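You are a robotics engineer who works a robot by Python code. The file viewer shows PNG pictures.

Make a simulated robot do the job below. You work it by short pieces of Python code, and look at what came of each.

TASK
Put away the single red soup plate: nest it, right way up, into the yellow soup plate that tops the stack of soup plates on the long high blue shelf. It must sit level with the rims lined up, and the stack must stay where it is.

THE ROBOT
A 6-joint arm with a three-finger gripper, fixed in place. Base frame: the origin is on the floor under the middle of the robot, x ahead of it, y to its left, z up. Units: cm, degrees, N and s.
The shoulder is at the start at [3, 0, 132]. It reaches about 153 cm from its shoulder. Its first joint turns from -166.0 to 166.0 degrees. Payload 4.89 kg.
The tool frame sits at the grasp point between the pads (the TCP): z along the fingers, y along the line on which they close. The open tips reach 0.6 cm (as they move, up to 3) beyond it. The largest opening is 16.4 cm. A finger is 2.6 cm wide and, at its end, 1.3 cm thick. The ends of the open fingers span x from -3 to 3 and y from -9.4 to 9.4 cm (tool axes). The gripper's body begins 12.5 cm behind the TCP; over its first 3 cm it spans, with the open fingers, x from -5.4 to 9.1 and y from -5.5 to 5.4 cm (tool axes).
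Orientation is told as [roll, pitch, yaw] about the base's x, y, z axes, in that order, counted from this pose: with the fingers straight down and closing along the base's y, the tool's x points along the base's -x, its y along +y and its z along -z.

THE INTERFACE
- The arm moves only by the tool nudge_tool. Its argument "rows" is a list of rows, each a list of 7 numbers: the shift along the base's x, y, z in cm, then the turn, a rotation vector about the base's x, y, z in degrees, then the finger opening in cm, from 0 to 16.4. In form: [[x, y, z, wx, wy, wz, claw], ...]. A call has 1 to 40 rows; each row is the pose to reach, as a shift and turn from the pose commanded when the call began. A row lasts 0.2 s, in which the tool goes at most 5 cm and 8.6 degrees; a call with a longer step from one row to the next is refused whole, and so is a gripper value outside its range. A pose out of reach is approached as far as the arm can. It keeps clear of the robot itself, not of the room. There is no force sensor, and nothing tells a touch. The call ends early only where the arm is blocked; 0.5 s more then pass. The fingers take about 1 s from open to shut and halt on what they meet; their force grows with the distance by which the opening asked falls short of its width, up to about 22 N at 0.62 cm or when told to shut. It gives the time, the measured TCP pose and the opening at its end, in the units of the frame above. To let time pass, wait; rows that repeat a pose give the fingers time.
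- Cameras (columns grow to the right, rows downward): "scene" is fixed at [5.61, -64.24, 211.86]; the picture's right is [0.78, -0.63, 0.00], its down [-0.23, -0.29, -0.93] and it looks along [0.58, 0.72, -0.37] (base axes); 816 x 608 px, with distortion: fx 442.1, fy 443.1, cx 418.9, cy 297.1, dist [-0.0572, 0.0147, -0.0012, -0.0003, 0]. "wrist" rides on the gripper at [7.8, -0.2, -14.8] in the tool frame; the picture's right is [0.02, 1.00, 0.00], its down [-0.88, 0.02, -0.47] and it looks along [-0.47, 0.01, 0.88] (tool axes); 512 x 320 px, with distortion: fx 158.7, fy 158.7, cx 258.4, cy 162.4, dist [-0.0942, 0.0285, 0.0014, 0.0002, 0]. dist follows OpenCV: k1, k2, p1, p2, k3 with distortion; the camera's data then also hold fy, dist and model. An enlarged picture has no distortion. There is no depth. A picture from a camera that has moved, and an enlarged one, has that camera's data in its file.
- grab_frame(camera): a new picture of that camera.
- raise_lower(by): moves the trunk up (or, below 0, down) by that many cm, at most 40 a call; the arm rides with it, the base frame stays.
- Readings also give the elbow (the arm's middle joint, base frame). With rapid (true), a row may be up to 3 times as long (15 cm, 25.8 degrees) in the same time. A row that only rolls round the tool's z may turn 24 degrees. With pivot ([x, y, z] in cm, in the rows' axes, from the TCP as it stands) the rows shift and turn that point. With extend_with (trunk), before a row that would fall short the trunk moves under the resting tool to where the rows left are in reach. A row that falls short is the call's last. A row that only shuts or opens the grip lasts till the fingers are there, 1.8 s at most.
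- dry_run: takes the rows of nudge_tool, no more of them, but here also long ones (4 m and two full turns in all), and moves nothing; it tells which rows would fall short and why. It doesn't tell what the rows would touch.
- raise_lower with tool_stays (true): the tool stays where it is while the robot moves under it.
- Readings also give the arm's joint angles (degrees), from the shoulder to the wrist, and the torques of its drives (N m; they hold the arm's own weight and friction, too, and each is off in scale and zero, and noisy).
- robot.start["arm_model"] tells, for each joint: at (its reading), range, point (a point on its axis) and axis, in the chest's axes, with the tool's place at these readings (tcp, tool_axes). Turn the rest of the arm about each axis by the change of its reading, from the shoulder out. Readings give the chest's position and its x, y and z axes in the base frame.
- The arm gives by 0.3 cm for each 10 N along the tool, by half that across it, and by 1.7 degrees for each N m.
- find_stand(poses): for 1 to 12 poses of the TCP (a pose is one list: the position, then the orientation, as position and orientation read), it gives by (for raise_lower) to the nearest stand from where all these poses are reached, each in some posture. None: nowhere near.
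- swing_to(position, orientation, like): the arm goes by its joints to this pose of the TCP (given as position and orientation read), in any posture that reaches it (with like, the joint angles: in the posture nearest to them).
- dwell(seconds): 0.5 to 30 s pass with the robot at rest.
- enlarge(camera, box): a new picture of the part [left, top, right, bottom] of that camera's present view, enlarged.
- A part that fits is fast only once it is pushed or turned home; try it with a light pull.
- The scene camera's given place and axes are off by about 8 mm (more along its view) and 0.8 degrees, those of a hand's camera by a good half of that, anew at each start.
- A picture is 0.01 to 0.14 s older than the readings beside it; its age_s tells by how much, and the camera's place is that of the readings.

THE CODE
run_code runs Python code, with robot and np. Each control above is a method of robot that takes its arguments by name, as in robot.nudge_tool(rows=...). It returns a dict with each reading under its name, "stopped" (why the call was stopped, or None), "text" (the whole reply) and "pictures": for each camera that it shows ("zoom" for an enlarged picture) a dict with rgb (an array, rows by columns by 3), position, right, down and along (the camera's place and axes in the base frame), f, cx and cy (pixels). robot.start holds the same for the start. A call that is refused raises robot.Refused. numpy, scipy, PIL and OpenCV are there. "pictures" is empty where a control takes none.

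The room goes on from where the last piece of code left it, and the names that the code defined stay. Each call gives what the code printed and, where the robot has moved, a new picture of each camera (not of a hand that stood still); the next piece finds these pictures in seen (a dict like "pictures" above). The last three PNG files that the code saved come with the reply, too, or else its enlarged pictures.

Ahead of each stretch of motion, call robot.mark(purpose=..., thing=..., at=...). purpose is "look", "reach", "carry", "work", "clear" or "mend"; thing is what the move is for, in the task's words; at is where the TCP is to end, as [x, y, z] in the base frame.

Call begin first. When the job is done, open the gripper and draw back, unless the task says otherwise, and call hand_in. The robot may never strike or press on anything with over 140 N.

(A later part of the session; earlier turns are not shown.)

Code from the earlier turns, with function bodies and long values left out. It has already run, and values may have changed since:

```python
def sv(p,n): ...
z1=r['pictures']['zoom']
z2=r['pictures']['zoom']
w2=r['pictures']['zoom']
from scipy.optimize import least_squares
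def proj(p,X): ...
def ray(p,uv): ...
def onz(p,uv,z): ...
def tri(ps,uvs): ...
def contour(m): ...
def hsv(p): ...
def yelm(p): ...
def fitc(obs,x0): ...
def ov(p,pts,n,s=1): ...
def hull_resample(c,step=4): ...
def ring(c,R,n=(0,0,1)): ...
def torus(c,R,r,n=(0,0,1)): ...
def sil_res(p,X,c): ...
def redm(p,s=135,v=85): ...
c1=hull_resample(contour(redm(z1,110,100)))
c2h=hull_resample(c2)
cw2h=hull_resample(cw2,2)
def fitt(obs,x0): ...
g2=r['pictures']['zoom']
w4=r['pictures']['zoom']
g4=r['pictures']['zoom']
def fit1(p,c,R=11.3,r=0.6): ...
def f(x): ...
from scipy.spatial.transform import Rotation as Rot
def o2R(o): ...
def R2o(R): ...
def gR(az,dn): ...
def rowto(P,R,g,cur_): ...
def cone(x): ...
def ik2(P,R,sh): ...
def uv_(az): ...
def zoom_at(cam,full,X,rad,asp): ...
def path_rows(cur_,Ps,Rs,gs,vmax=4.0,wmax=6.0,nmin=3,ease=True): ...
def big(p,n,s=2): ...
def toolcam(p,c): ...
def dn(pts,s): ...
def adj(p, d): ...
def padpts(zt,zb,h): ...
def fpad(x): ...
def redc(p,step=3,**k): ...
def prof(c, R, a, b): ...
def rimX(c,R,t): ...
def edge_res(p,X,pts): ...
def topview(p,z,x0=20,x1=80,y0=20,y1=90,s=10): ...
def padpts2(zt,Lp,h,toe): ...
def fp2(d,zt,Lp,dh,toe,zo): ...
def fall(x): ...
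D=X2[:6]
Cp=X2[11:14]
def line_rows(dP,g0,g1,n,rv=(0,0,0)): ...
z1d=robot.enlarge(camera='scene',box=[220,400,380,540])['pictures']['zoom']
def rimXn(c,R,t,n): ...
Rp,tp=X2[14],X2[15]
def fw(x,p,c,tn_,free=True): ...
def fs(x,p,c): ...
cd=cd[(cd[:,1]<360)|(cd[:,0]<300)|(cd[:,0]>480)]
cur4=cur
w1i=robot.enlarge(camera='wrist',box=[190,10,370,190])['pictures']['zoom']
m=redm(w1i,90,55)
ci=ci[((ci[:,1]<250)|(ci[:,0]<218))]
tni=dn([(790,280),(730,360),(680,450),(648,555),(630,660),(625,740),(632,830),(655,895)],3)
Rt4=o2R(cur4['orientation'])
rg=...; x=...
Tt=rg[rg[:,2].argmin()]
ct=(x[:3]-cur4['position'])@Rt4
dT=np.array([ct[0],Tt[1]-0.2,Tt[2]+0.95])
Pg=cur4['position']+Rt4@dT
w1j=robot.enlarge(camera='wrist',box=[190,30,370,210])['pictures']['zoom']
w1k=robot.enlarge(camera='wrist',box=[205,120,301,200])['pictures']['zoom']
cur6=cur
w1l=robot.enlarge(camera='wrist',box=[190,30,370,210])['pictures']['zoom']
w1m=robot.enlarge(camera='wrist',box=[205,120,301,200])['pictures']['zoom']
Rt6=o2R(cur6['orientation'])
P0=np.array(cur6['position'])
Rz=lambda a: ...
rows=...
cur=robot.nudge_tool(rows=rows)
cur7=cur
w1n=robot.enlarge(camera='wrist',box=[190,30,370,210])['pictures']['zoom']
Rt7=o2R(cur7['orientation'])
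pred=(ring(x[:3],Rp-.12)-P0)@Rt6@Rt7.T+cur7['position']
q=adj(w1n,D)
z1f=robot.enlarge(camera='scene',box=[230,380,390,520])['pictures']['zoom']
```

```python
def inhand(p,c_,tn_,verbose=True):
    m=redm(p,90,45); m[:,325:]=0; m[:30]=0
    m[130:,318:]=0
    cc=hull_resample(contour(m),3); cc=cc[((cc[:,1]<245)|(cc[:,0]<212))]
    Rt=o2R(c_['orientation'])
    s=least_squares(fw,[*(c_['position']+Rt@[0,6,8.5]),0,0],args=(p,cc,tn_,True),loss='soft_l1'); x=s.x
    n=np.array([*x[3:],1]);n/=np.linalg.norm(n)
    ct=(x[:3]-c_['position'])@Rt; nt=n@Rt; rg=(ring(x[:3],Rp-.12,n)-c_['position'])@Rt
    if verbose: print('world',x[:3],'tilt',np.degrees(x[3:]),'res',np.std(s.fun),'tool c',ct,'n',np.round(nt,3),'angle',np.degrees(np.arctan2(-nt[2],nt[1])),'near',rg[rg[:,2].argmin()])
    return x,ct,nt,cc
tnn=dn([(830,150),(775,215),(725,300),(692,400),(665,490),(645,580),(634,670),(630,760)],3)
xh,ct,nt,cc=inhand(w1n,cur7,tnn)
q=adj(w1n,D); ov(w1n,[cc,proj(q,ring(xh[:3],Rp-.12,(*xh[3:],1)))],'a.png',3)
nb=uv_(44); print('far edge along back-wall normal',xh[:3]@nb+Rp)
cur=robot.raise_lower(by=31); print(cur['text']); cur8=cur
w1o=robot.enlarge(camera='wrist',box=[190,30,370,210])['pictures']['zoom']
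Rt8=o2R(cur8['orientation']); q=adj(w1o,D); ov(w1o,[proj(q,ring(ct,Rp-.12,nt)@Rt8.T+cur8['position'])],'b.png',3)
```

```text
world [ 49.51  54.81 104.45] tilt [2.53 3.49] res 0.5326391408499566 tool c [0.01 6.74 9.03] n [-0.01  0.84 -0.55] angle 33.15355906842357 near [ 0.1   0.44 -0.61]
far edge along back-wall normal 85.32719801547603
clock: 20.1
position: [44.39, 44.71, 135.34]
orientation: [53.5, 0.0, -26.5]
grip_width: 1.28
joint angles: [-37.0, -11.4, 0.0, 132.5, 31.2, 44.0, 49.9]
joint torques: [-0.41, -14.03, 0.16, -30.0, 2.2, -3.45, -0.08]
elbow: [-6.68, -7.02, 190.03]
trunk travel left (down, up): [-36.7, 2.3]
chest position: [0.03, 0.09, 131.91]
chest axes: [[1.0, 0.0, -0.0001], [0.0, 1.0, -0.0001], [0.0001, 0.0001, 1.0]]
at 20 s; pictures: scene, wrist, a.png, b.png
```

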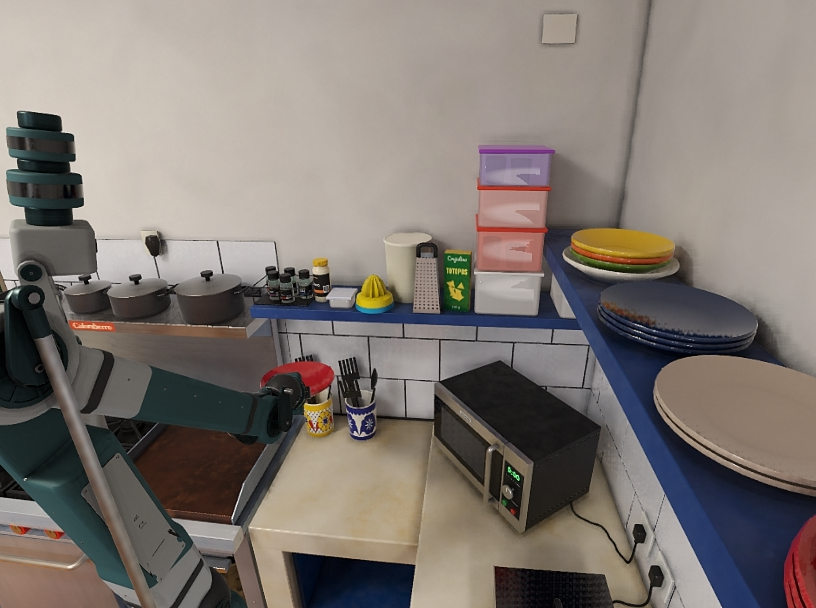

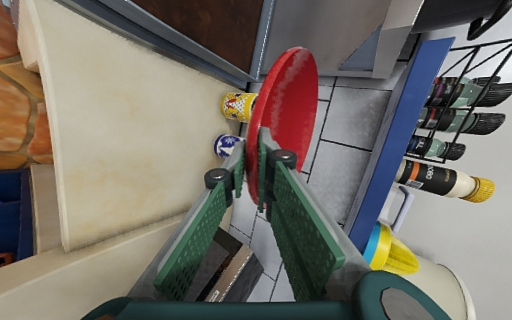

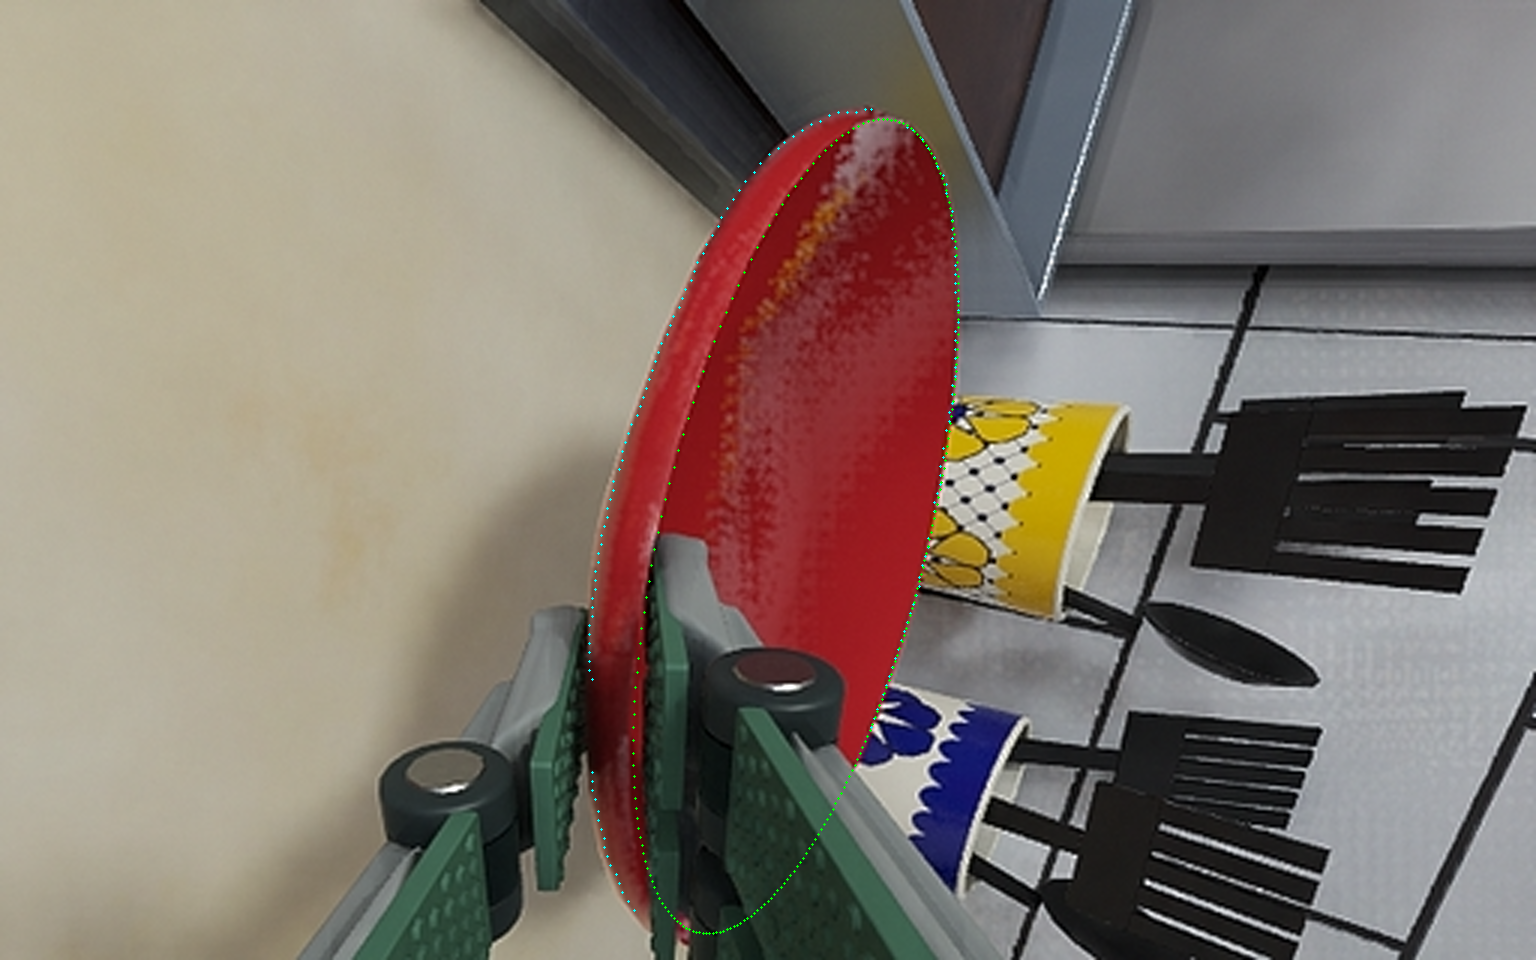

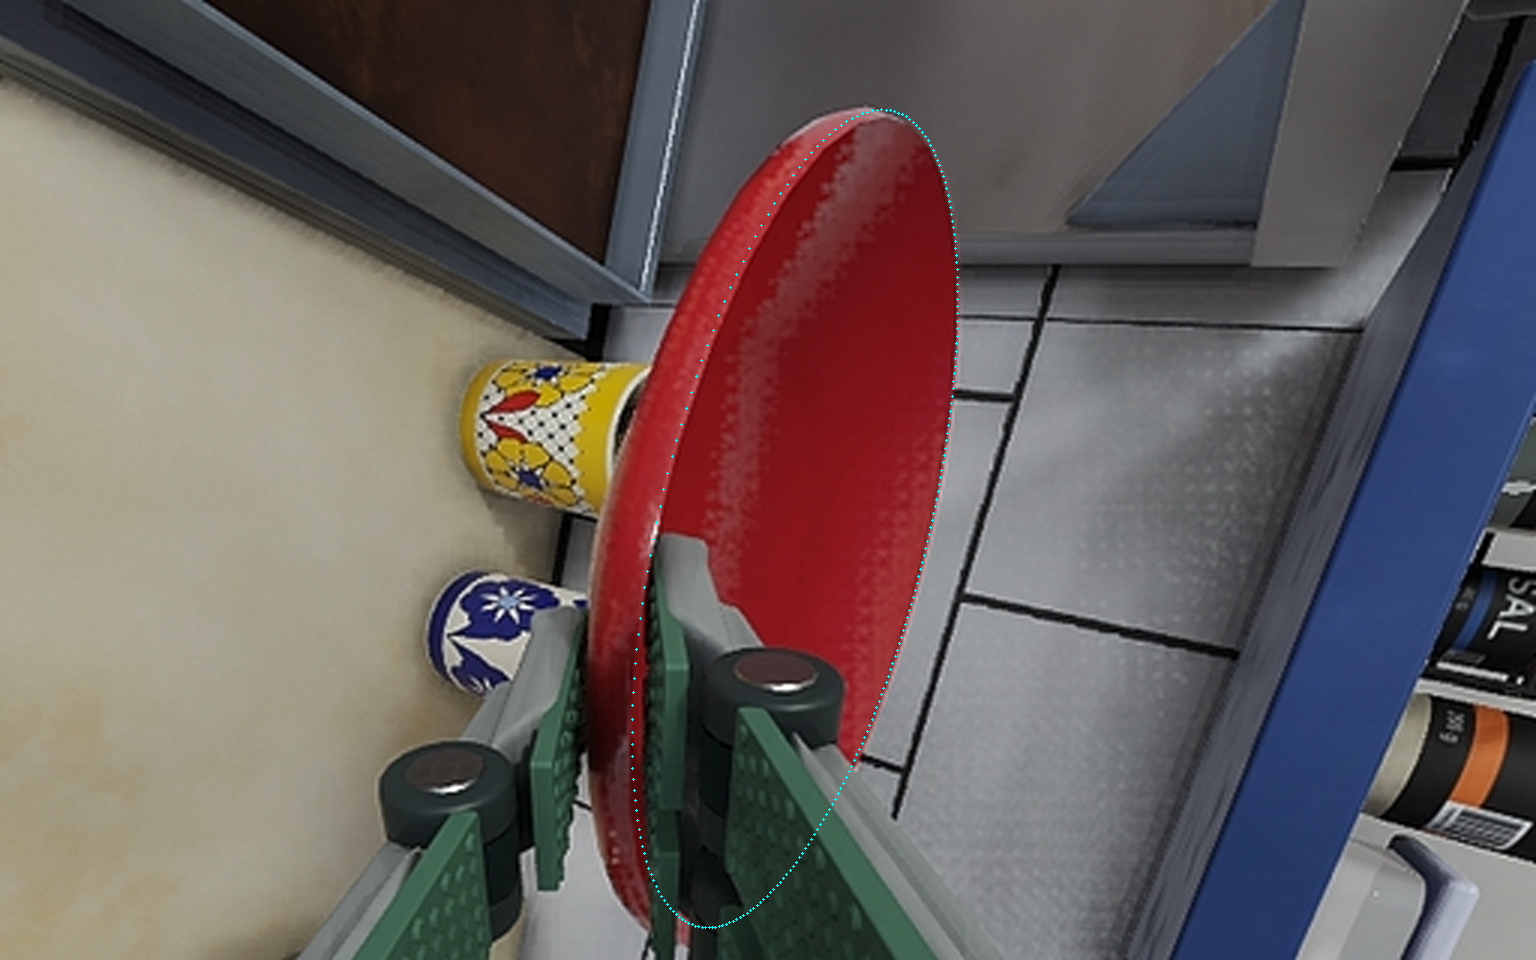

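```python
r=robot.enlarge(camera='scene',box=[550,200,700,312]); z2b=r['pictures']['zoom']
print('stack picture change',np.abs(z2b['rgb'].astype(int)-z2['rgb']).mean())
z1g=robot.enlarge(camera='scene',box=[230,330,370,430])['pictures']['zoom']; sv(z1g,'a.png'); sv(z2b,'b.png')
yn=dn([(250,305),(300,272),(350,256),(400,250),(450,249),(500,251),(560,261),(620,282),(680,315),(730,360)],2)
for free in (True,False):
    s=least_squares(fw,[106,-16,186,0,0][:5 if free else 3],args=(w2,cw2h[cw2h[:,1]>160],yn,free),loss='soft_l1'); print('wrist',s.x[:3],np.degrees(s.x[3:]),np.std(s.fun))
Yw=s.x
ysn=np.array([(90,140),(150,185),(250,222),(400,258),(600,286),(800,297),(950,295),(1080,281),(1160,254)])/2+[80,140]
ysil=np.vstack([c2h[(c2h[:,1]<232)&(c2h[:,0]>140)],[(112.3,212),(113.5,203),(118,194),(675.5,255),(675,264),(672,243),(666,234)]])
def fsy(x,ds=np.zeros(6)):
    n=x[3:5] if len(x)>3 else (0,0); q=adj(z2,ds)
    return np.r_[sil_res(q,rimXn(x[:3],Rp,tp,n),ysil)/2,edge_res(q,ring(x[:3],Rp-.12,(*n,1)),ysn)]
for k in (5,3):
    s=least_squares(fsy,[106,-16,186,0,0][:k],loss='soft_l1'); print('scene',s.x[:3],np.degrees(s.x[3:]),np.std(s.fun))
# scene calibration from red plate places and the yellow one
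def fcal(x):
    ds=x[:6];Y=x[6:9]
    return np.r_[ds[:3]/.6,ds[3:]/.6,sil_res(adj(z1,ds),rimXn(Cp,Rp,tp,(0,0)),c1)/15,sil_res(adj(z1d,ds),rimXn([45.55,58.15,95.17],Rp,tp,(0,0)),cd)/15,fsy(Y,ds)/3,(Y-Yw)/[.8,.5,.6]]
s=least_squares(fcal,[0]*6+list(Yw),loss='soft_l1'); print(s.x); DS=s.x[:6]; Y=s.x[6:9]
ov(z2,[proj(adj(z2,DS),ring(Y,Rp-.12))],'c.png')
```

```text
stack picture change 5.245009733816519
wrist [107.6  -15.53 184.79] [-0.06  0.32] 0.20475302729609657
wrist [107.4  -15.45 184.9 ] [] 0.2549503113127635
scene [107.97 -14.71 185.33] [-0.49  0.07] 0.33248624537298566
scene [107.14 -15.13 185.58] [] 0.6551987280593451
[ -0.02   0.02  -1.06  -0.23  -0.32   0.4  106.99 -15.15 184.86]
at 20 s; pictures: a.png, b.png, c.png
```

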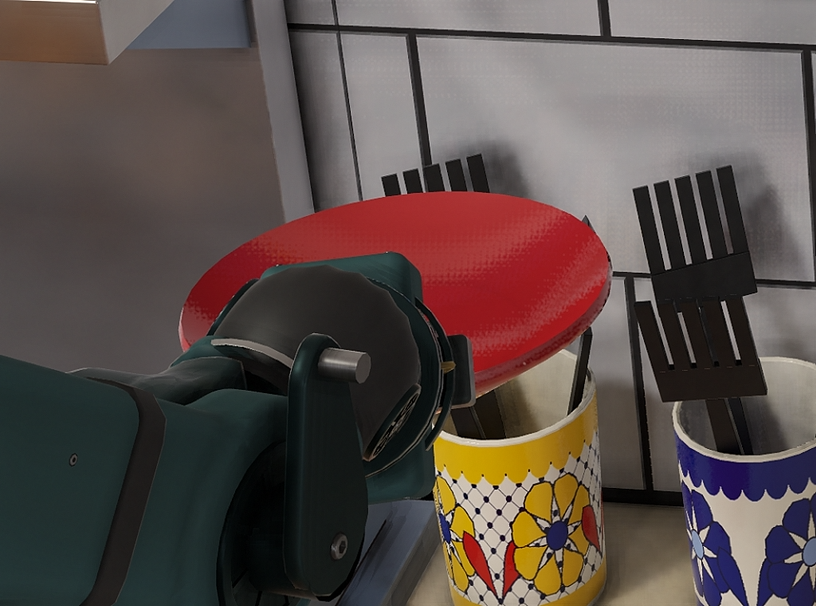

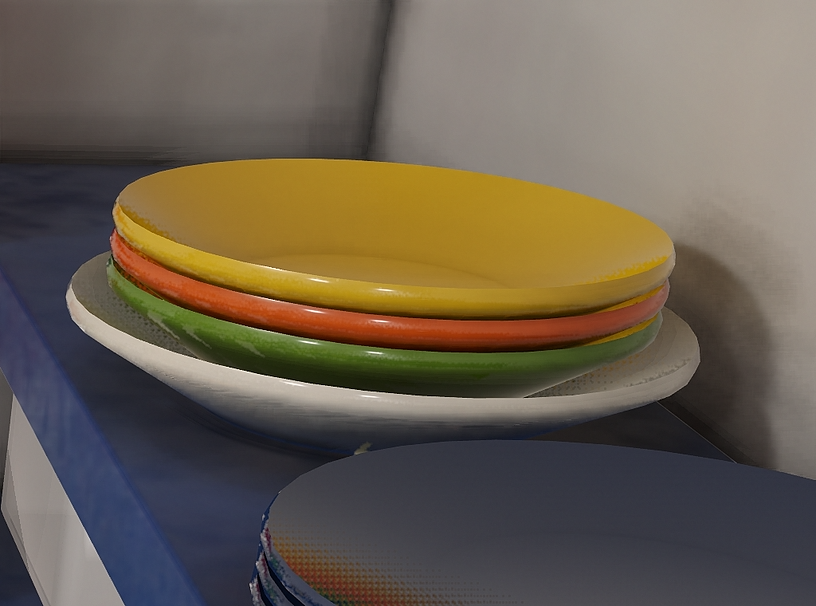

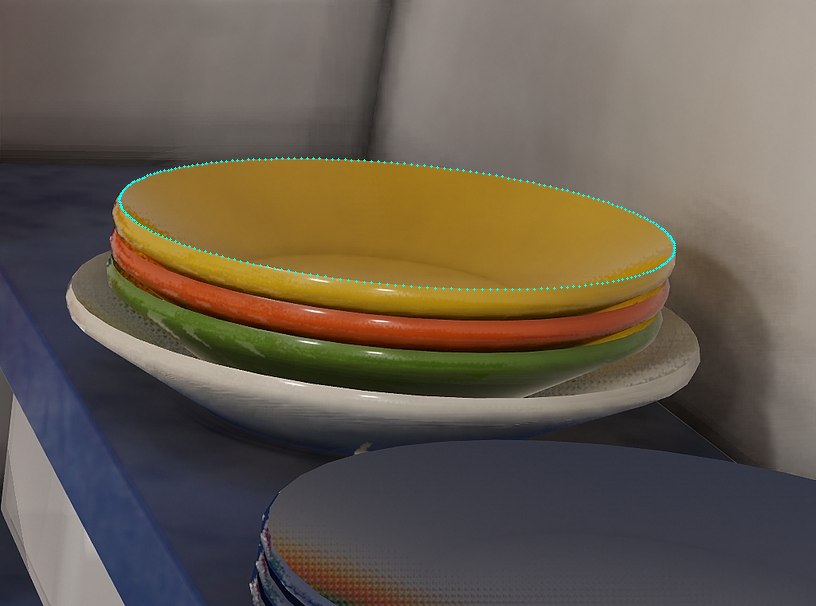

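```python
Y=np.array([107.1,-15.2,184.9]); AZp=-10
Gp=gR(AZp,35); Pp=Y+[0,0,9.6]-2*uv_(AZp)-Gp@ct
way=[([49.5,30,148],gR(44,34)),([58,10,176],gR(15,33.5)),([74,-6,195],gR(-4,34)),(Pp,Gp)]
rows=path_rows(cur8,[w[0] for w in way],[w[1] for w in way],0.0,vmax=3.6,wmax=4.5)
print(len(rows),Pp,robot.dry_run(rows=rows)['text'])
for r_ in rows[::2]+rows[-1:]:
    P=np.array(cur8['position'])+r_[:3];R=Rot.from_rotvec(r_[3:6],degrees=True).as_matrix()@Rt8; c=P+R@ct
    print(P,'c',c,'back %.1f right %.1f bottom %.1f'%(c@uv_(44)+Rp,c@uv_(-46)+Rp,c[2]-5),ik2(P,R,132))
# shelf edges
qs=adj(g2,DS)
for z in (175,177): print('high shelf front',onz(qs,[(222,272),(300,440),(395,600)],z)@uv_(-46),'wall',onz(qs,[(500,340),(740,527)],z)@uv_(-46))
print(tri([adj(g4,DS),adj(w4,D)],[(48,397),dn((908,425),2)])[0]@uv_(44),tri([adj(g4,DS),adj(w4,D)],[(48,397),dn((908,425),2)]))
```

```text
36 [ 94.03 -12.9  194.16] every row is in reach
[ 44.54  44.27 135.69] c [ 49.67  54.31 135.75] back 85.1 right 7.1 bottom 130.7 [-12.54 131.9  144.44]
[ 45.51  41.49 137.87] c [ 51.24  51.2  138.02] back 84.1 right 10.4 bottom 133.0 [-16.61 127.73 144.34]
[ 47.17  36.72 141.76] c [ 53.91  45.75 142.07] back 82.2 right 16.2 bottom 137.1 [-23.01 120.39 143.41]
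[ 48.81  32.   146.  ] c [ 56.51  40.23 146.46] back 80.2 right 22.0 bottom 141.5 [-28.49 112.95 141.44]
[ 50.3   27.68 150.54] c [ 58.79  35.07 151.09] back 78.3 right 27.2 bottom 146.1 [-32.46 105.79 138.25]
[ 51.68  23.74 155.42] c [ 60.82  30.31 155.99] back 76.4 right 32.1 bottom 151.0 [-34.93  99.08 134.  ]
[ 53.06  20.07 160.57] c [ 62.78  25.75 161.15] back 74.7 right 36.7 bottom 156.2 [-36.07  92.98 129.05]
[ 54.56  16.54 165.91] c [ 64.76  21.28 166.51] back 73.0 right 41.3 bottom 161.5 [-36.    87.47 123.47]
[ 56.29  13.03 171.37] c [ 66.9   16.79 172.  ] back 71.4 right 46.0 bottom 167.0 [-34.81  82.51 117.32]
[ 58.37   9.39 176.9 ] c [ 69.27  12.18 177.54] back 69.9 right 51.0 bottom 172.5 [-32.55  78.05 110.59]
[ 60.91   5.6  182.34] c [ 71.99   7.58 182.95] back 68.7 right 56.2 bottom 178.0 [-29.2   74.05 103.25]
[ 64.02   1.81 187.32] c [ 75.22   2.96 187.91] back 67.8 right 61.8 bottom 182.9 [-25.02  70.68  95.7 ]
[ 67.79  -1.81 191.47] c [ 79.04  -1.48 192.03] back 67.5 right 67.6 bottom 187.0 [-20.2   68.14  88.34]
[ 72.33  -5.05 194.38] c [ 83.58  -5.56 194.93] back 67.9 right 73.7 bottom 189.9 [-14.9   66.65  81.56]
[ 77.72  -7.76 195.72] c [ 88.94  -8.78 196.22] back 69.5 right 79.7 bottom 191.2 [-9.21 66.41 75.62]
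[ 83.82  -9.98 195.68] c [ 95.   -11.37 196.12] back 72.1 right 85.8 bottom 191.1 [-3.23 67.06 70.29]
[ 90.02 -11.81 194.86] c [101.15 -13.54 195.24] back 75.0 right 91.7 bottom 190.2 [ 2.74 67.88 65.14]
[ 93.53 -12.77 194.25] c [104.63 -14.69 194.59] back 76.7 right 94.9 bottom 189.6 [ 6.19 68.18 61.99]
[ 94.03 -12.9  194.16] c [105.13 -14.85 194.5 ] back 76.9 right 95.4 bottom 189.5 [ 6.69 68.2  61.51]
high shelf front [72.36 71.56 72.6 ] wall [100.95 101.48]
high shelf front [71.17 70.41 71.4 ] wall [98.22 98.73]
89.79946717649766 (array([ 45.99,  81.65, 151.36]), [np.float64(0.042973732608064315), np.float64(0.04297373260804746)])
at 20 s; pictures: scene, wrist
```

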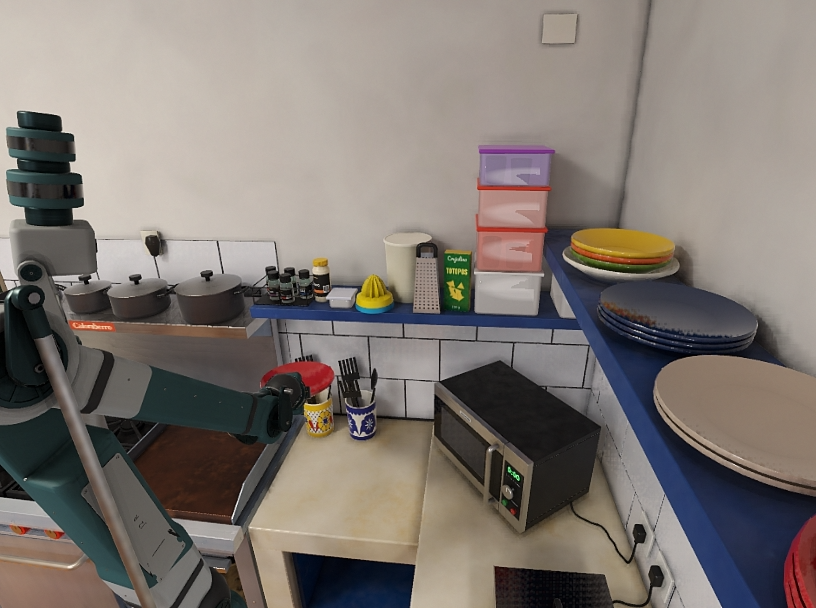

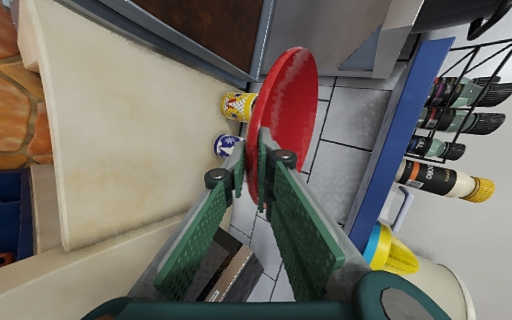

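```python
robot.mark(purpose='carry',thing='red soup plate',at=[96.0,-13.3,187.5])
cur=robot.nudge_tool(rows=rows); print(cur['text']); cur9=cur; Rt9=o2R(cur9['orientation'])
w2a=robot.enlarge(camera='wrist',box=[150,30,350,230])['pictures']['zoom']
q=adj(w2a,D); ov(w2a,[proj(q,ring(ct,Rp-.12,nt)@Rt9.T+cur9['position']),proj(q,ring(Y,Rp-.12))],'a.png',3)
z2c=robot.enlarge(camera='scene',box=[535,170,705,296])['pictures']['zoom']
q=adj(z2c,DS); ov(z2c,[proj(q,ring(ct,Rp-.12,nt)@Rt9.T+cur9['position'])[::3],proj(q,ring(Y,Rp-.12))[::3]],'b.png',2)
```

```text
clock: 27.8
position: [94.1, -12.87, 194.31]
orientation: [54.5, 0.7, -99.9]
grip_width: 1.28
joint angles: [7.5, 7.0, 0.0, 67.6, -2.8, 35.5, 94.3]
joint torques: [0.48, -37.01, -0.32, -35.47, 0.12, -4.21, -0.01]
elbow: [10.32, -0.86, 190.81]
joints allow a turn about the tool's z of: [70.0, -260.0]
trunk travel left (down, up): [-36.7, 2.3]
chest position: [0.02, 0.08, 131.92]
chest axes: [[1.0, -0.0001, 0.0], [0.0001, 1.0, 0.0], [0.0, 0.0, 1.0]]
at 28 s; pictures: scene, wrist, a.png, b.png
```

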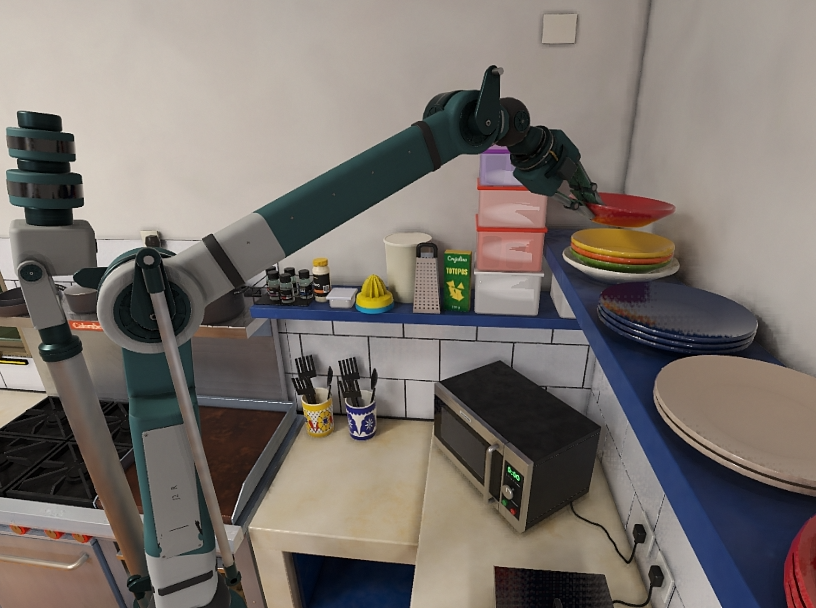

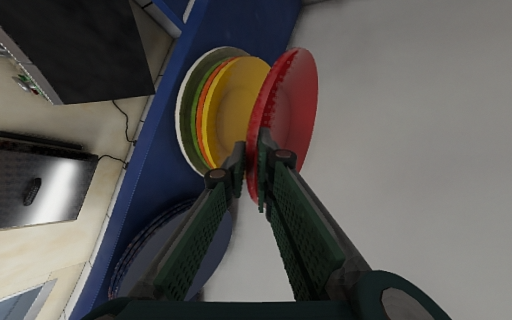

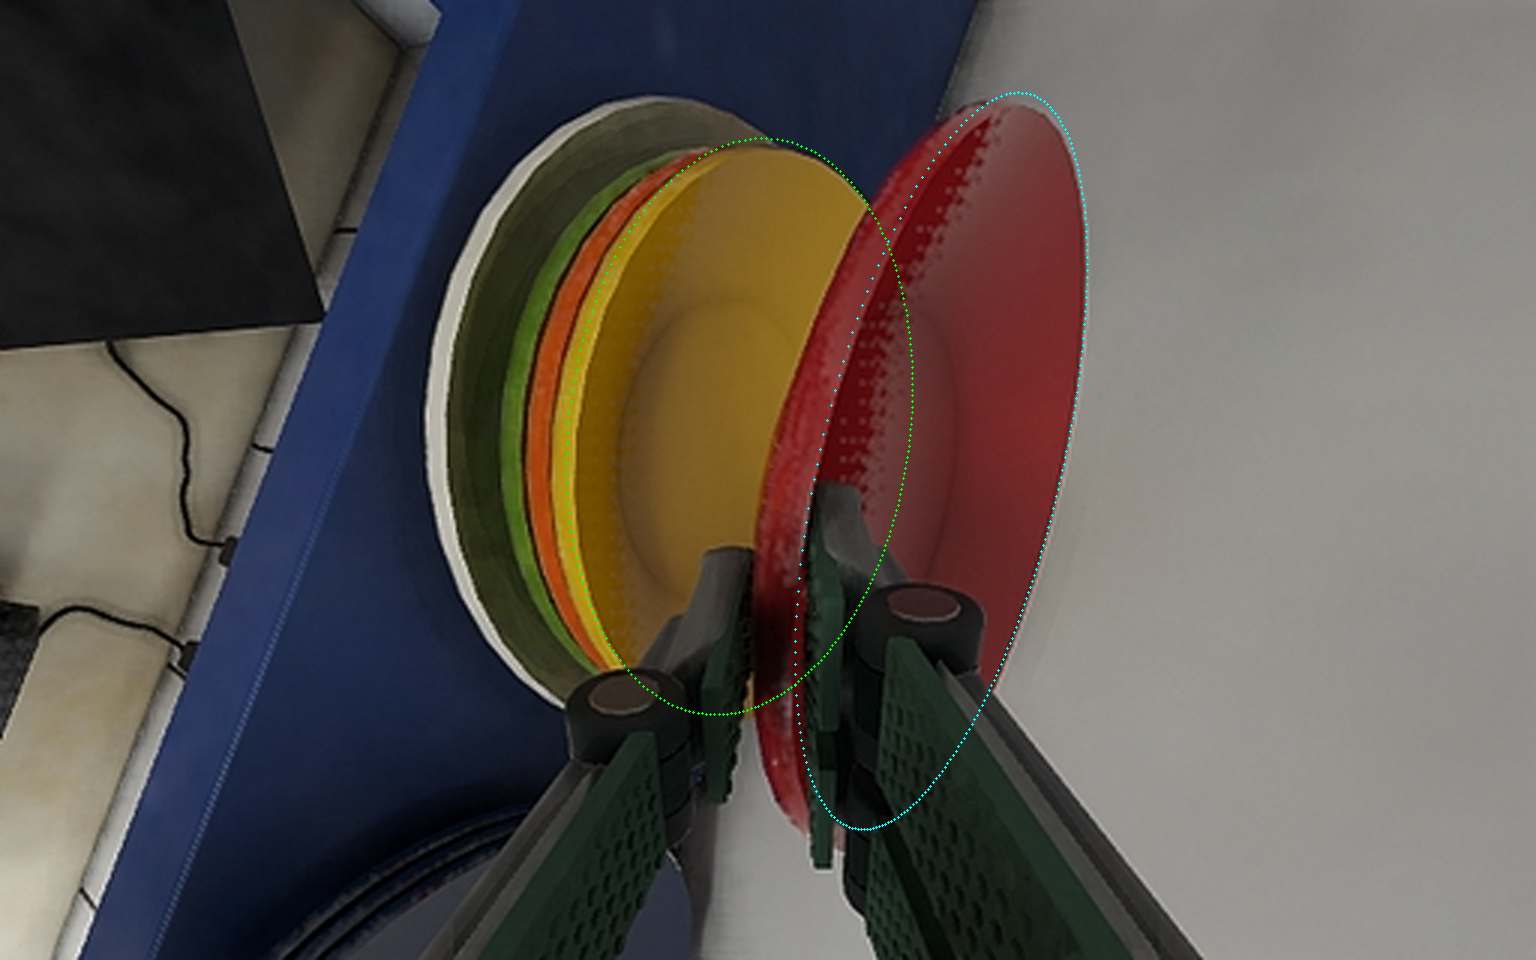

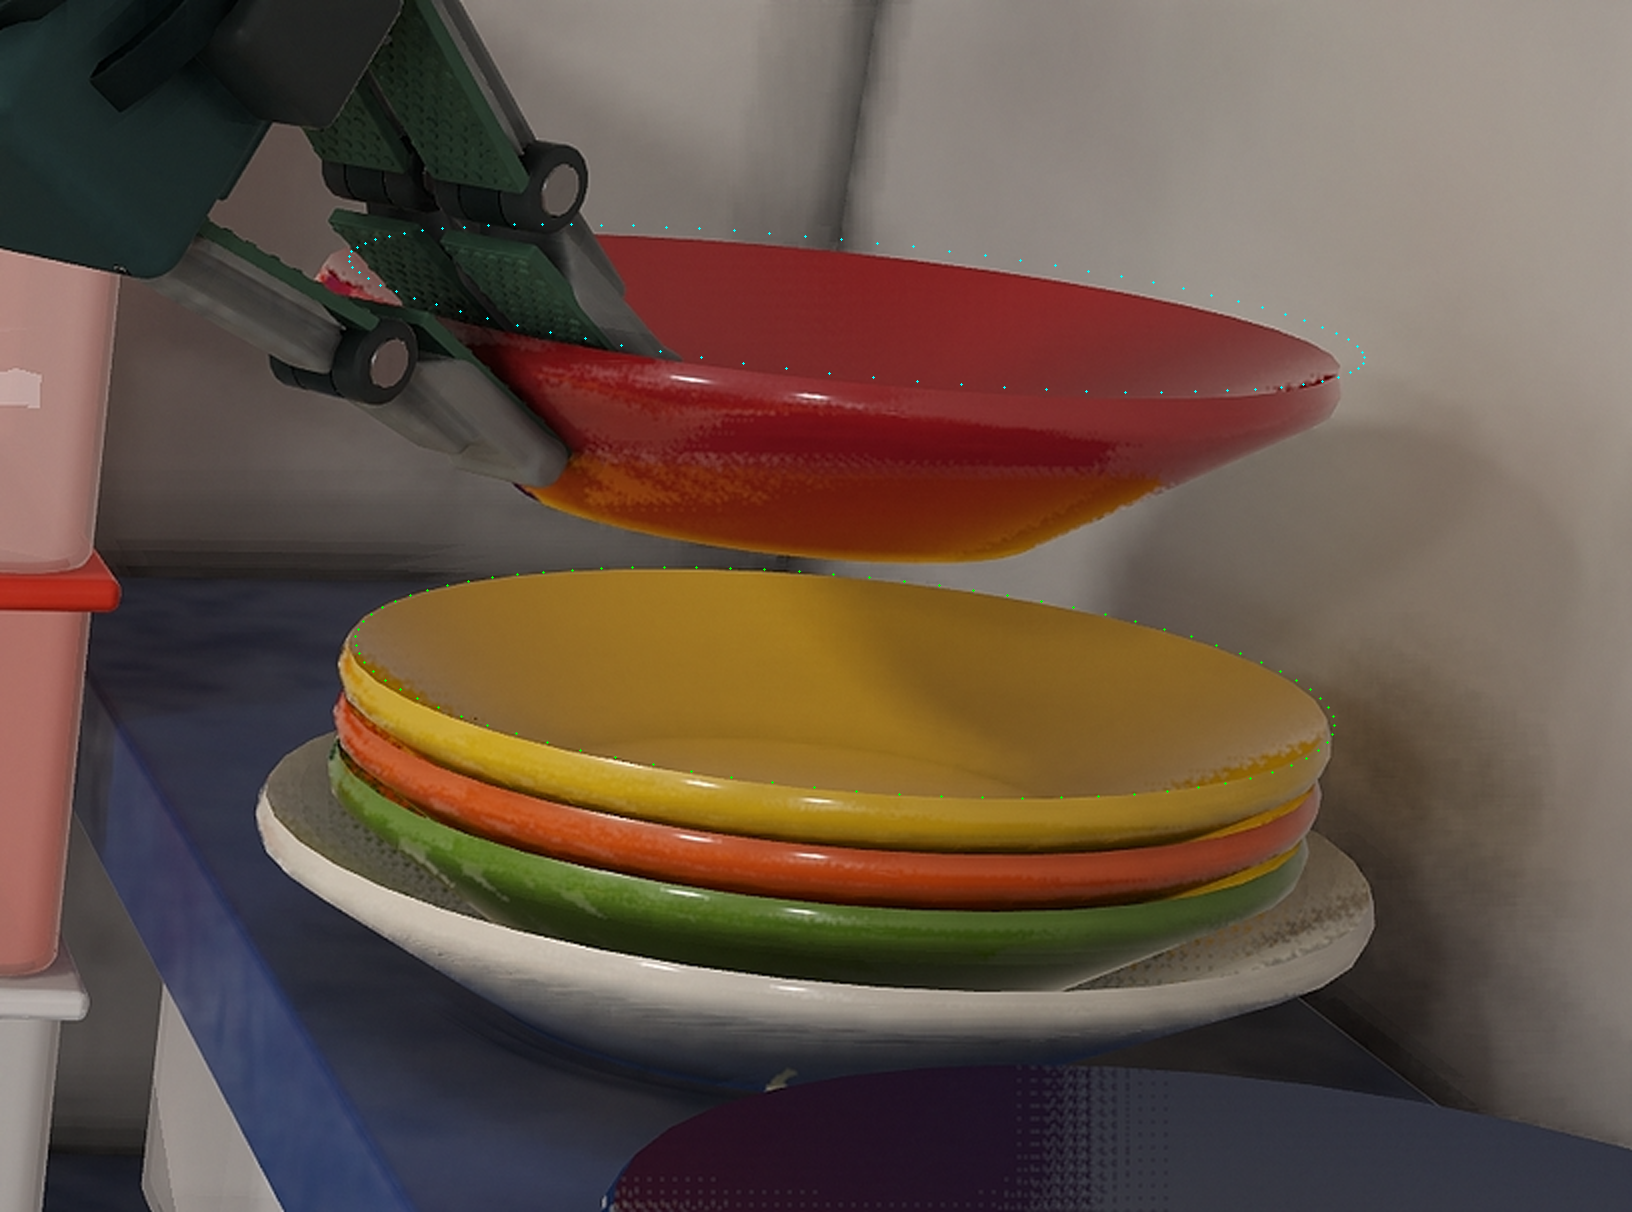

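```python
from scipy.ndimage import map_coordinates, gaussian_filter
def nrm(a): n=np.array([a[0],a[1],1.]); return n/np.linalg.norm(n)
def snap(p,X,idx,w=2.0):
    im=gaussian_filter(p['rgb'].astype(float),(0.7,0.7,0)); q=proj(p,X); tg=np.roll(q,-1,0)-np.roll(q,1,0); tg/=np.linalg.norm(tg,axis=1,keepdims=True); nn=np.c_[tg[:,1],-tg[:,0]]
    ts=np.arange(-w-.5,w+.51,.1); out=[]
    for i in idx:
        prof=0
        for o in (-1.5,0,1.5):
            P=q[i]+o*tg[i]+ts[:,None]*nn[i]; prof=prof+np.stack([map_coordinates(im[...,k],[P[:,1],P[:,0]],order=1) for k in range(3)],1)
        g=np.linalg.norm(prof[10:]-prof[:-10],axis=1); j=g.argmax(); out.append(q[i]+ts[j+5]*nn[i])
    return np.array(out)
def fitring(p,segs,x0,free=True,R=Rp-.12,it=2,w=2.0):
    pts=np.vstack(segs); k=5 if free else 3; x=np.array(list(x0)+[0,0])[:k]
    RG=lambda x: ring(x[:3],R,nrm(x[3:5]) if free else (0,0,1))
    x=least_squares(lambda x: edge_res(p,RG(x),pts),x,loss='soft_l1').x
    for _ in range(it):
        q=proj(p,RG(x)); idx=[]
        for sg in segs:
            ii=[np.linalg.norm(q-a,axis=1).argmin() for a in sg]
            for a,b in zip(ii[:-1],ii[1:]):
                dlt=(b-a+120)%240-120; idx+=[(a+j)%240 for j in range(0,dlt,1 if dlt>0 else -1)]
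        P=snap(p,RG(x),idx,w); s=least_squares(lambda x: edge_res(p,RG(x),P),x,loss='soft_l1',f_scale=.4); x=s.x
    return x,np.std(s.fun),P
def show(n,x,e): print(n,x[:3],np.degrees(x[3:]),'res %.2f'%e)
qw=adj(w2a,D); qs=adj(z2c,DS)
ysw=[dn([(680,180),(640,228),(605,295),(585,370),(575,450),(576,520),(587,585),(605,630),(622,658)],3),dn([(745,146),(790,151),(830,170),(860,198)],3)]
rsw=[dn([(1020,106),(1055,122),(1078,165),(1088,250),(1084,350),(1070,450),(1047,550),(1015,640),(995,685)],3),dn([(975,125),(940,165),(895,245),(858,330),(830,420),(815,490)],3)]
yss=[dn([(360,620),(450,586),(600,571),(760,570),(950,588),(1150,628),(1280,678),(1322,712)],2),dn([(400,700),(500,733),(650,768),(800,790),(950,799),(1100,795),(1230,780)],2)]
rss=[dn([(610,235),(750,241),(900,256),(1100,286),(1250,323),(1325,357)],2),dn([(560,343),(680,364),(800,379),(950,393),(1100,399),(1230,394),(1300,384)],2)]
Rc=ct@Rt9.T+cur9['position']
for free in (True,False):
    yw,e,P1=fitring(qw,ysw,Y,free);show('Y wrist',yw,e)
    ys,e,P3=fitring(qs,yss,Y,free);show('Y scene',ys,e)
rw,e,P2=fitring(qw,rsw,Rc);show('R wrist',rw,e)
rs,e,P4=fitring(qs,rss,Rc);show('R scene',rs,e)
print('wrist diff',yw[:3]-rw[:3],'scene diff',ys[:3]-rs[:3])
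ov(w2a,[P1,P2],'a.png',3); ov(z2c,[P3,P4],'b.png',2)
```

```text
Y wrist [106.99 -15.51 185.19] [ 0.3  -0.36] res 0.26
Y scene [107.04 -15.04 184.85] [-0.03  0.15] res 0.18
Y wrist [106.98 -15.52 185.27] [] res 0.27
Y scene [107.12 -15.03 184.83] [] res 0.34
R wrist [104.59 -15.07 194.77] [ 2.44 -1.93] res 0.15
R scene [104.85 -14.42 194.35] [ 2.55 -1.77] res 0.35
wrist diff [ 2.38 -0.45 -9.5 ] scene diff [ 2.27 -0.61 -9.53]
at 28 s; pictures: a.png, b.png
```

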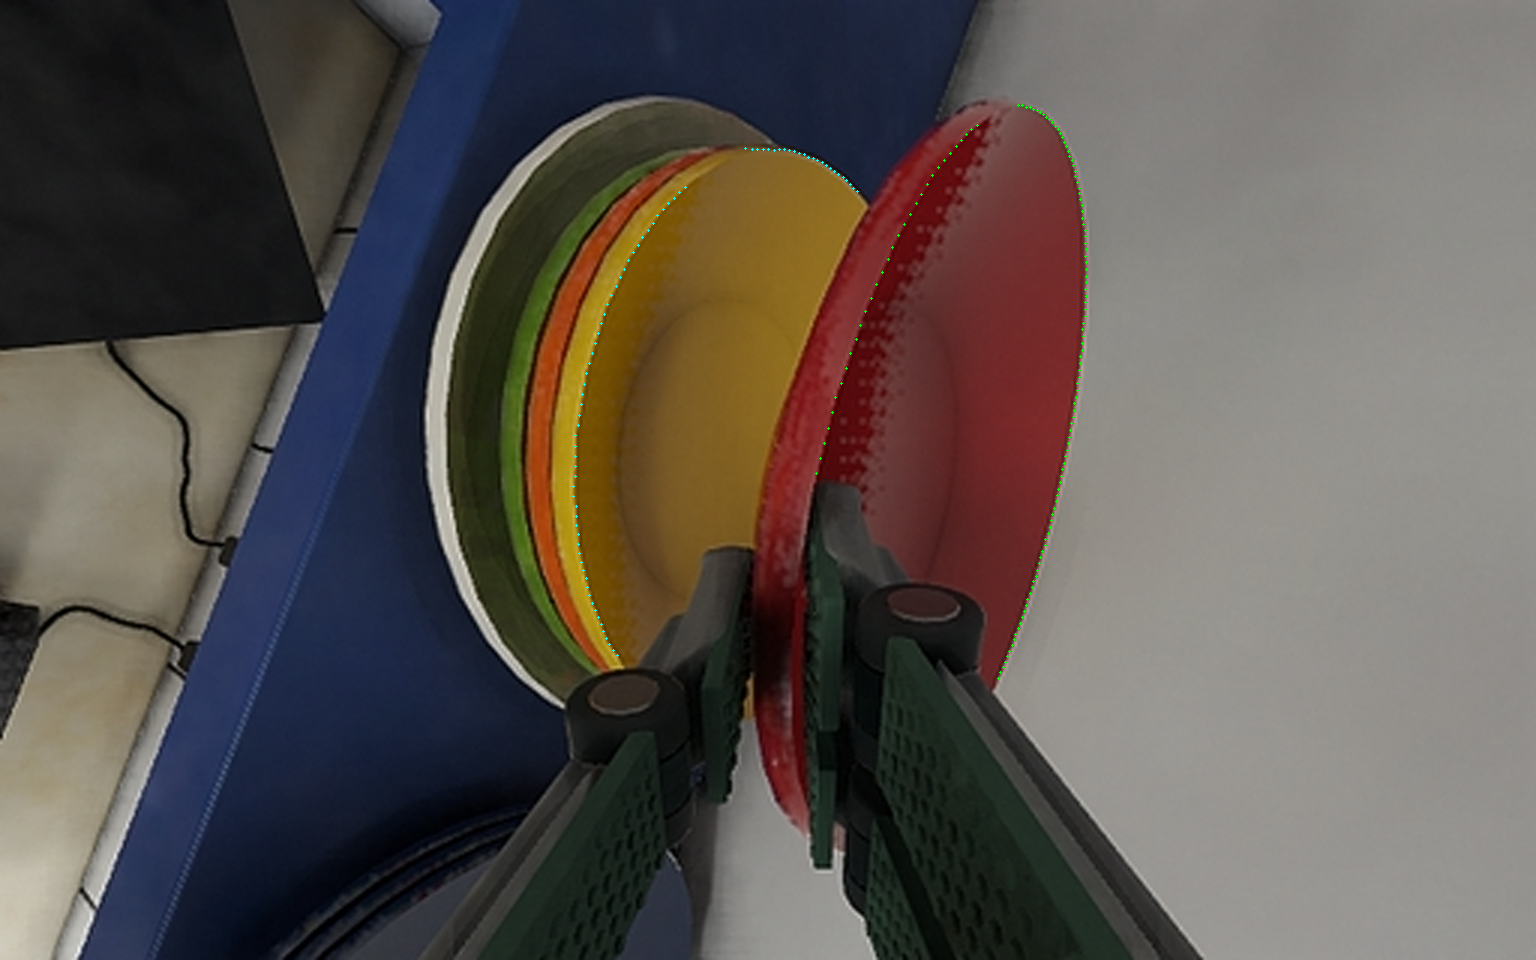

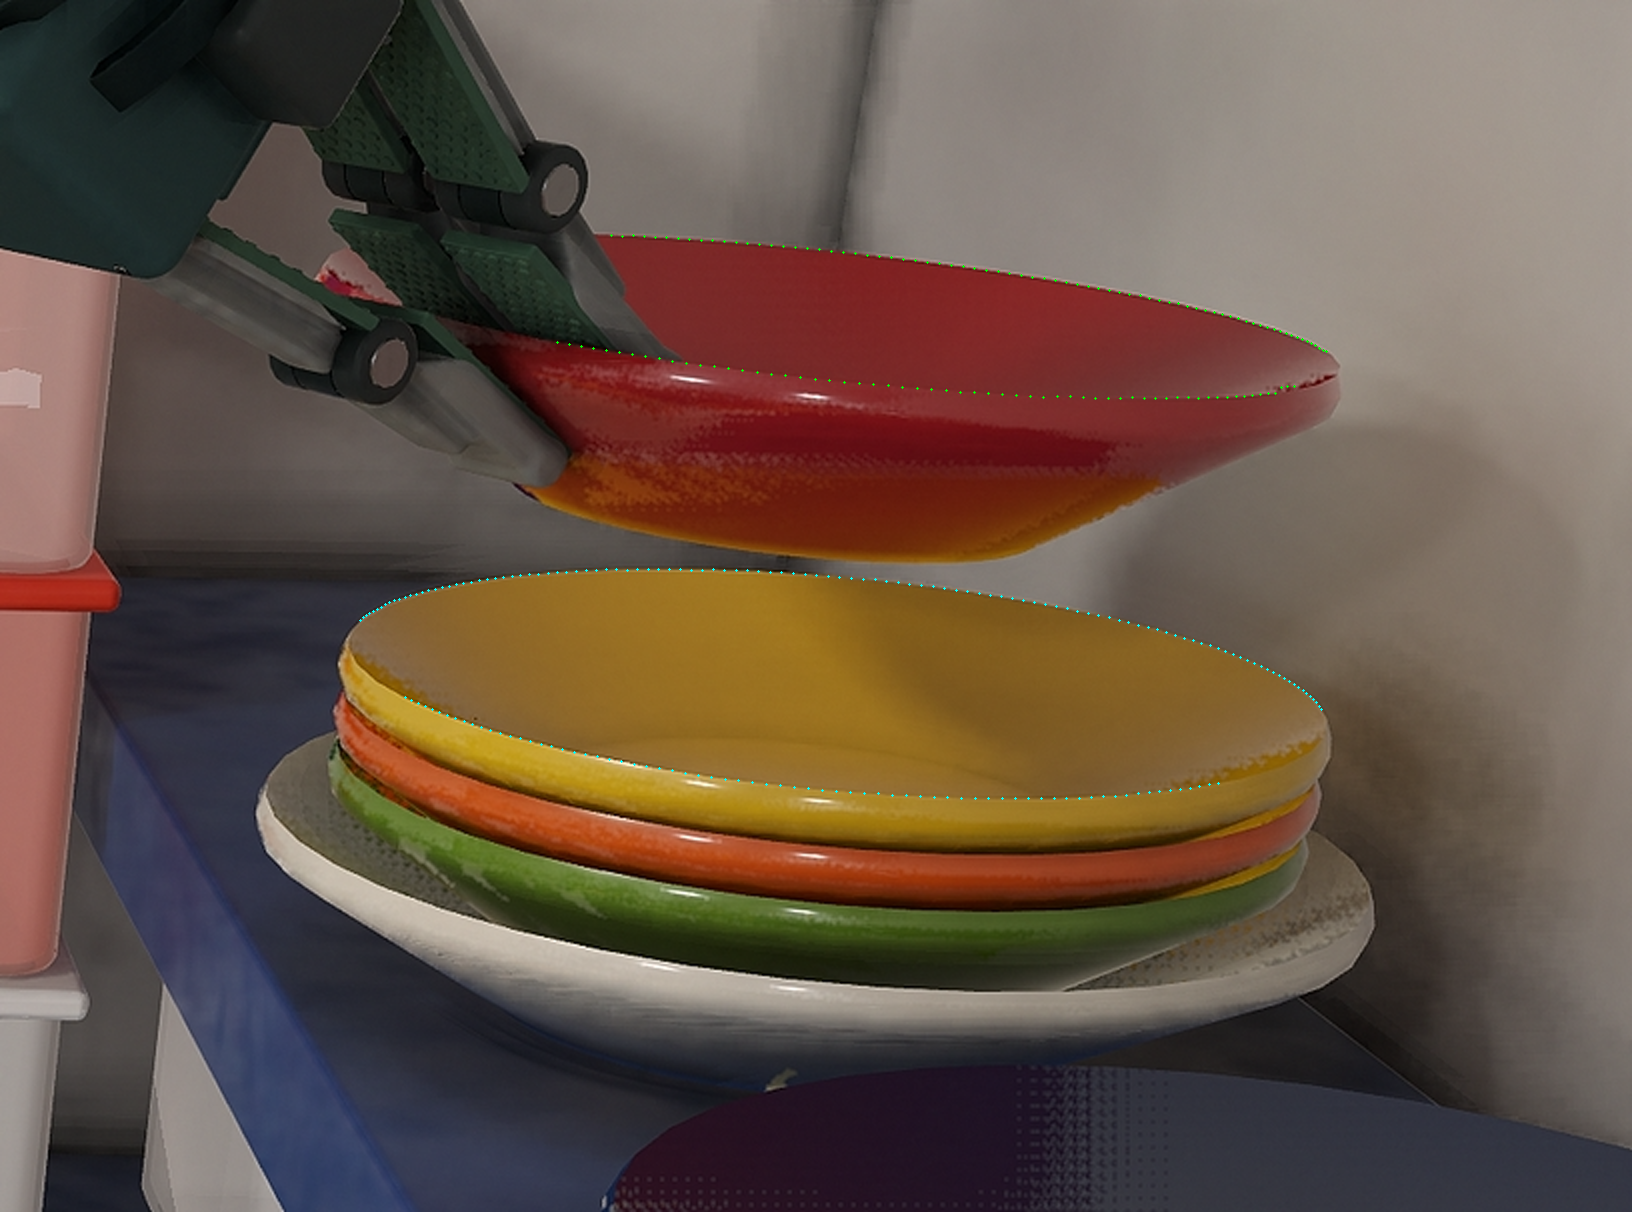

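```python
n_=nrm(rs[3:])
under=dn([(1322,421),(1250,451),(1165,490),(1100,520),(1030,550),(980,561),(900,562),(800,555),(700,543),(600,521),(545,500)],2)
def body(x): return np.vstack([ring(rs[:3],Rp-.12,n_),ring(rs[:3]-n_*x[0],11.45,n_),ring(rs[:3]-n_*x[1],x[2],n_)])
s=least_squares(lambda x: sil_res(qs,body(x),under),[1.3,5,6.5]); print('outer',s.x,s.fun,np.degrees(np.arctan((s.x[1]-s.x[0])/(11.45-s.x[2]))))
fl=dn([(730,299),(690,312),(650,355),(625,420),(620,480),(635,545),(670,592),(775,315),(795,345)],3)
s=least_squares(lambda x: edge_res(qw,ring(yw[:3]-[0,0,x[0]],x[1]),fl),[3.6,6.6]); print('floor wrist',s.x,s.fun)
fl2=dn([(600,745),(700,738),(800,742),(900,755),(980,772),(1030,790)],2)
s=least_squares(lambda x: edge_res(qs,ring(ys[:3]-[0,0,x[0]],x[1]),fl2),[3.6,6.6]); print('floor scene',s.x,s.fun)
for nm,sp in (('spec',[(683,782),(683,838),(676,893)]),('spec2',[(815,801),(808,856),(797,911)])):
    P=[]
    for uv in dn(sp,2):
        d=ray(qs,uv)[0]; o=qs['position'][:2]-ys[:2]; a=d[:2]@d[:2]; b=2*o@d[:2]; c=o@o-Rp**2; t=(-b-np.sqrt(b*b-4*a*c))/(2*a); P.append((qs['position']+t*d)[2])
    print(nm,np.diff(P))
# lower finger profile, from the wrist picture taken at closing
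tcm=adj(toolcam(w1m,cur6),D)
def onx(p,uv,x):
    d=ray(p,uv); t=(x-p['position'][0])/d[:,0]; return p['position']+d*t[:,None]
print('tip back',onx(tcm,dn([(370,185),(367,215),(440,172),(335,295),(290,390)],2),1.3))
print('rib',onx(tcm,dn([(312,296),(258,385)],2),0.75))
print('knuckle',onx(tcm,dn([(128,455),(235,428),(343,440)],2),1.6))
zf=robot.enlarge(camera='scene',box=[560,190,610,230])['pictures']['zoom']; sv(zf,'a.png')
```

```text
outer [1.09 4.95 6.2 ] [ 1.35 -0.93 -0.13  0.55  0.24  0.54  0.16 -0.06  0.55 -0.01 -1.57] 36.26208745789236
floor wrist [3.39 6.7 ] [ 0.31  0.43  0.18 -0.07 -0.26 -0.09 -0.44 -0.52  0.32]
floor scene [3.69 7.02] [ 1.21  0.64  0.08 -0.33 -1.02 -0.48]
spec [-1.35 -1.37]
spec2 [-1.34 -1.36]
tip back [[ 1.3  -1.8   2.2 ]
 [ 1.3  -1.71  1.1 ]
 [ 1.3  -0.86  2.76]
 [ 1.3  -1.79 -1.32]
 [ 1.3  -1.93 -3.5 ]]
rib [[ 0.75 -2.27 -0.24]
 [ 0.75 -2.5  -2.47]]
knuckle [[ 1.6  -3.03 -5.16]
 [ 1.6  -2.19 -4.7 ]
 [ 1.6  -1.18 -4.88]]
at 28 s; pictures: a.png
```

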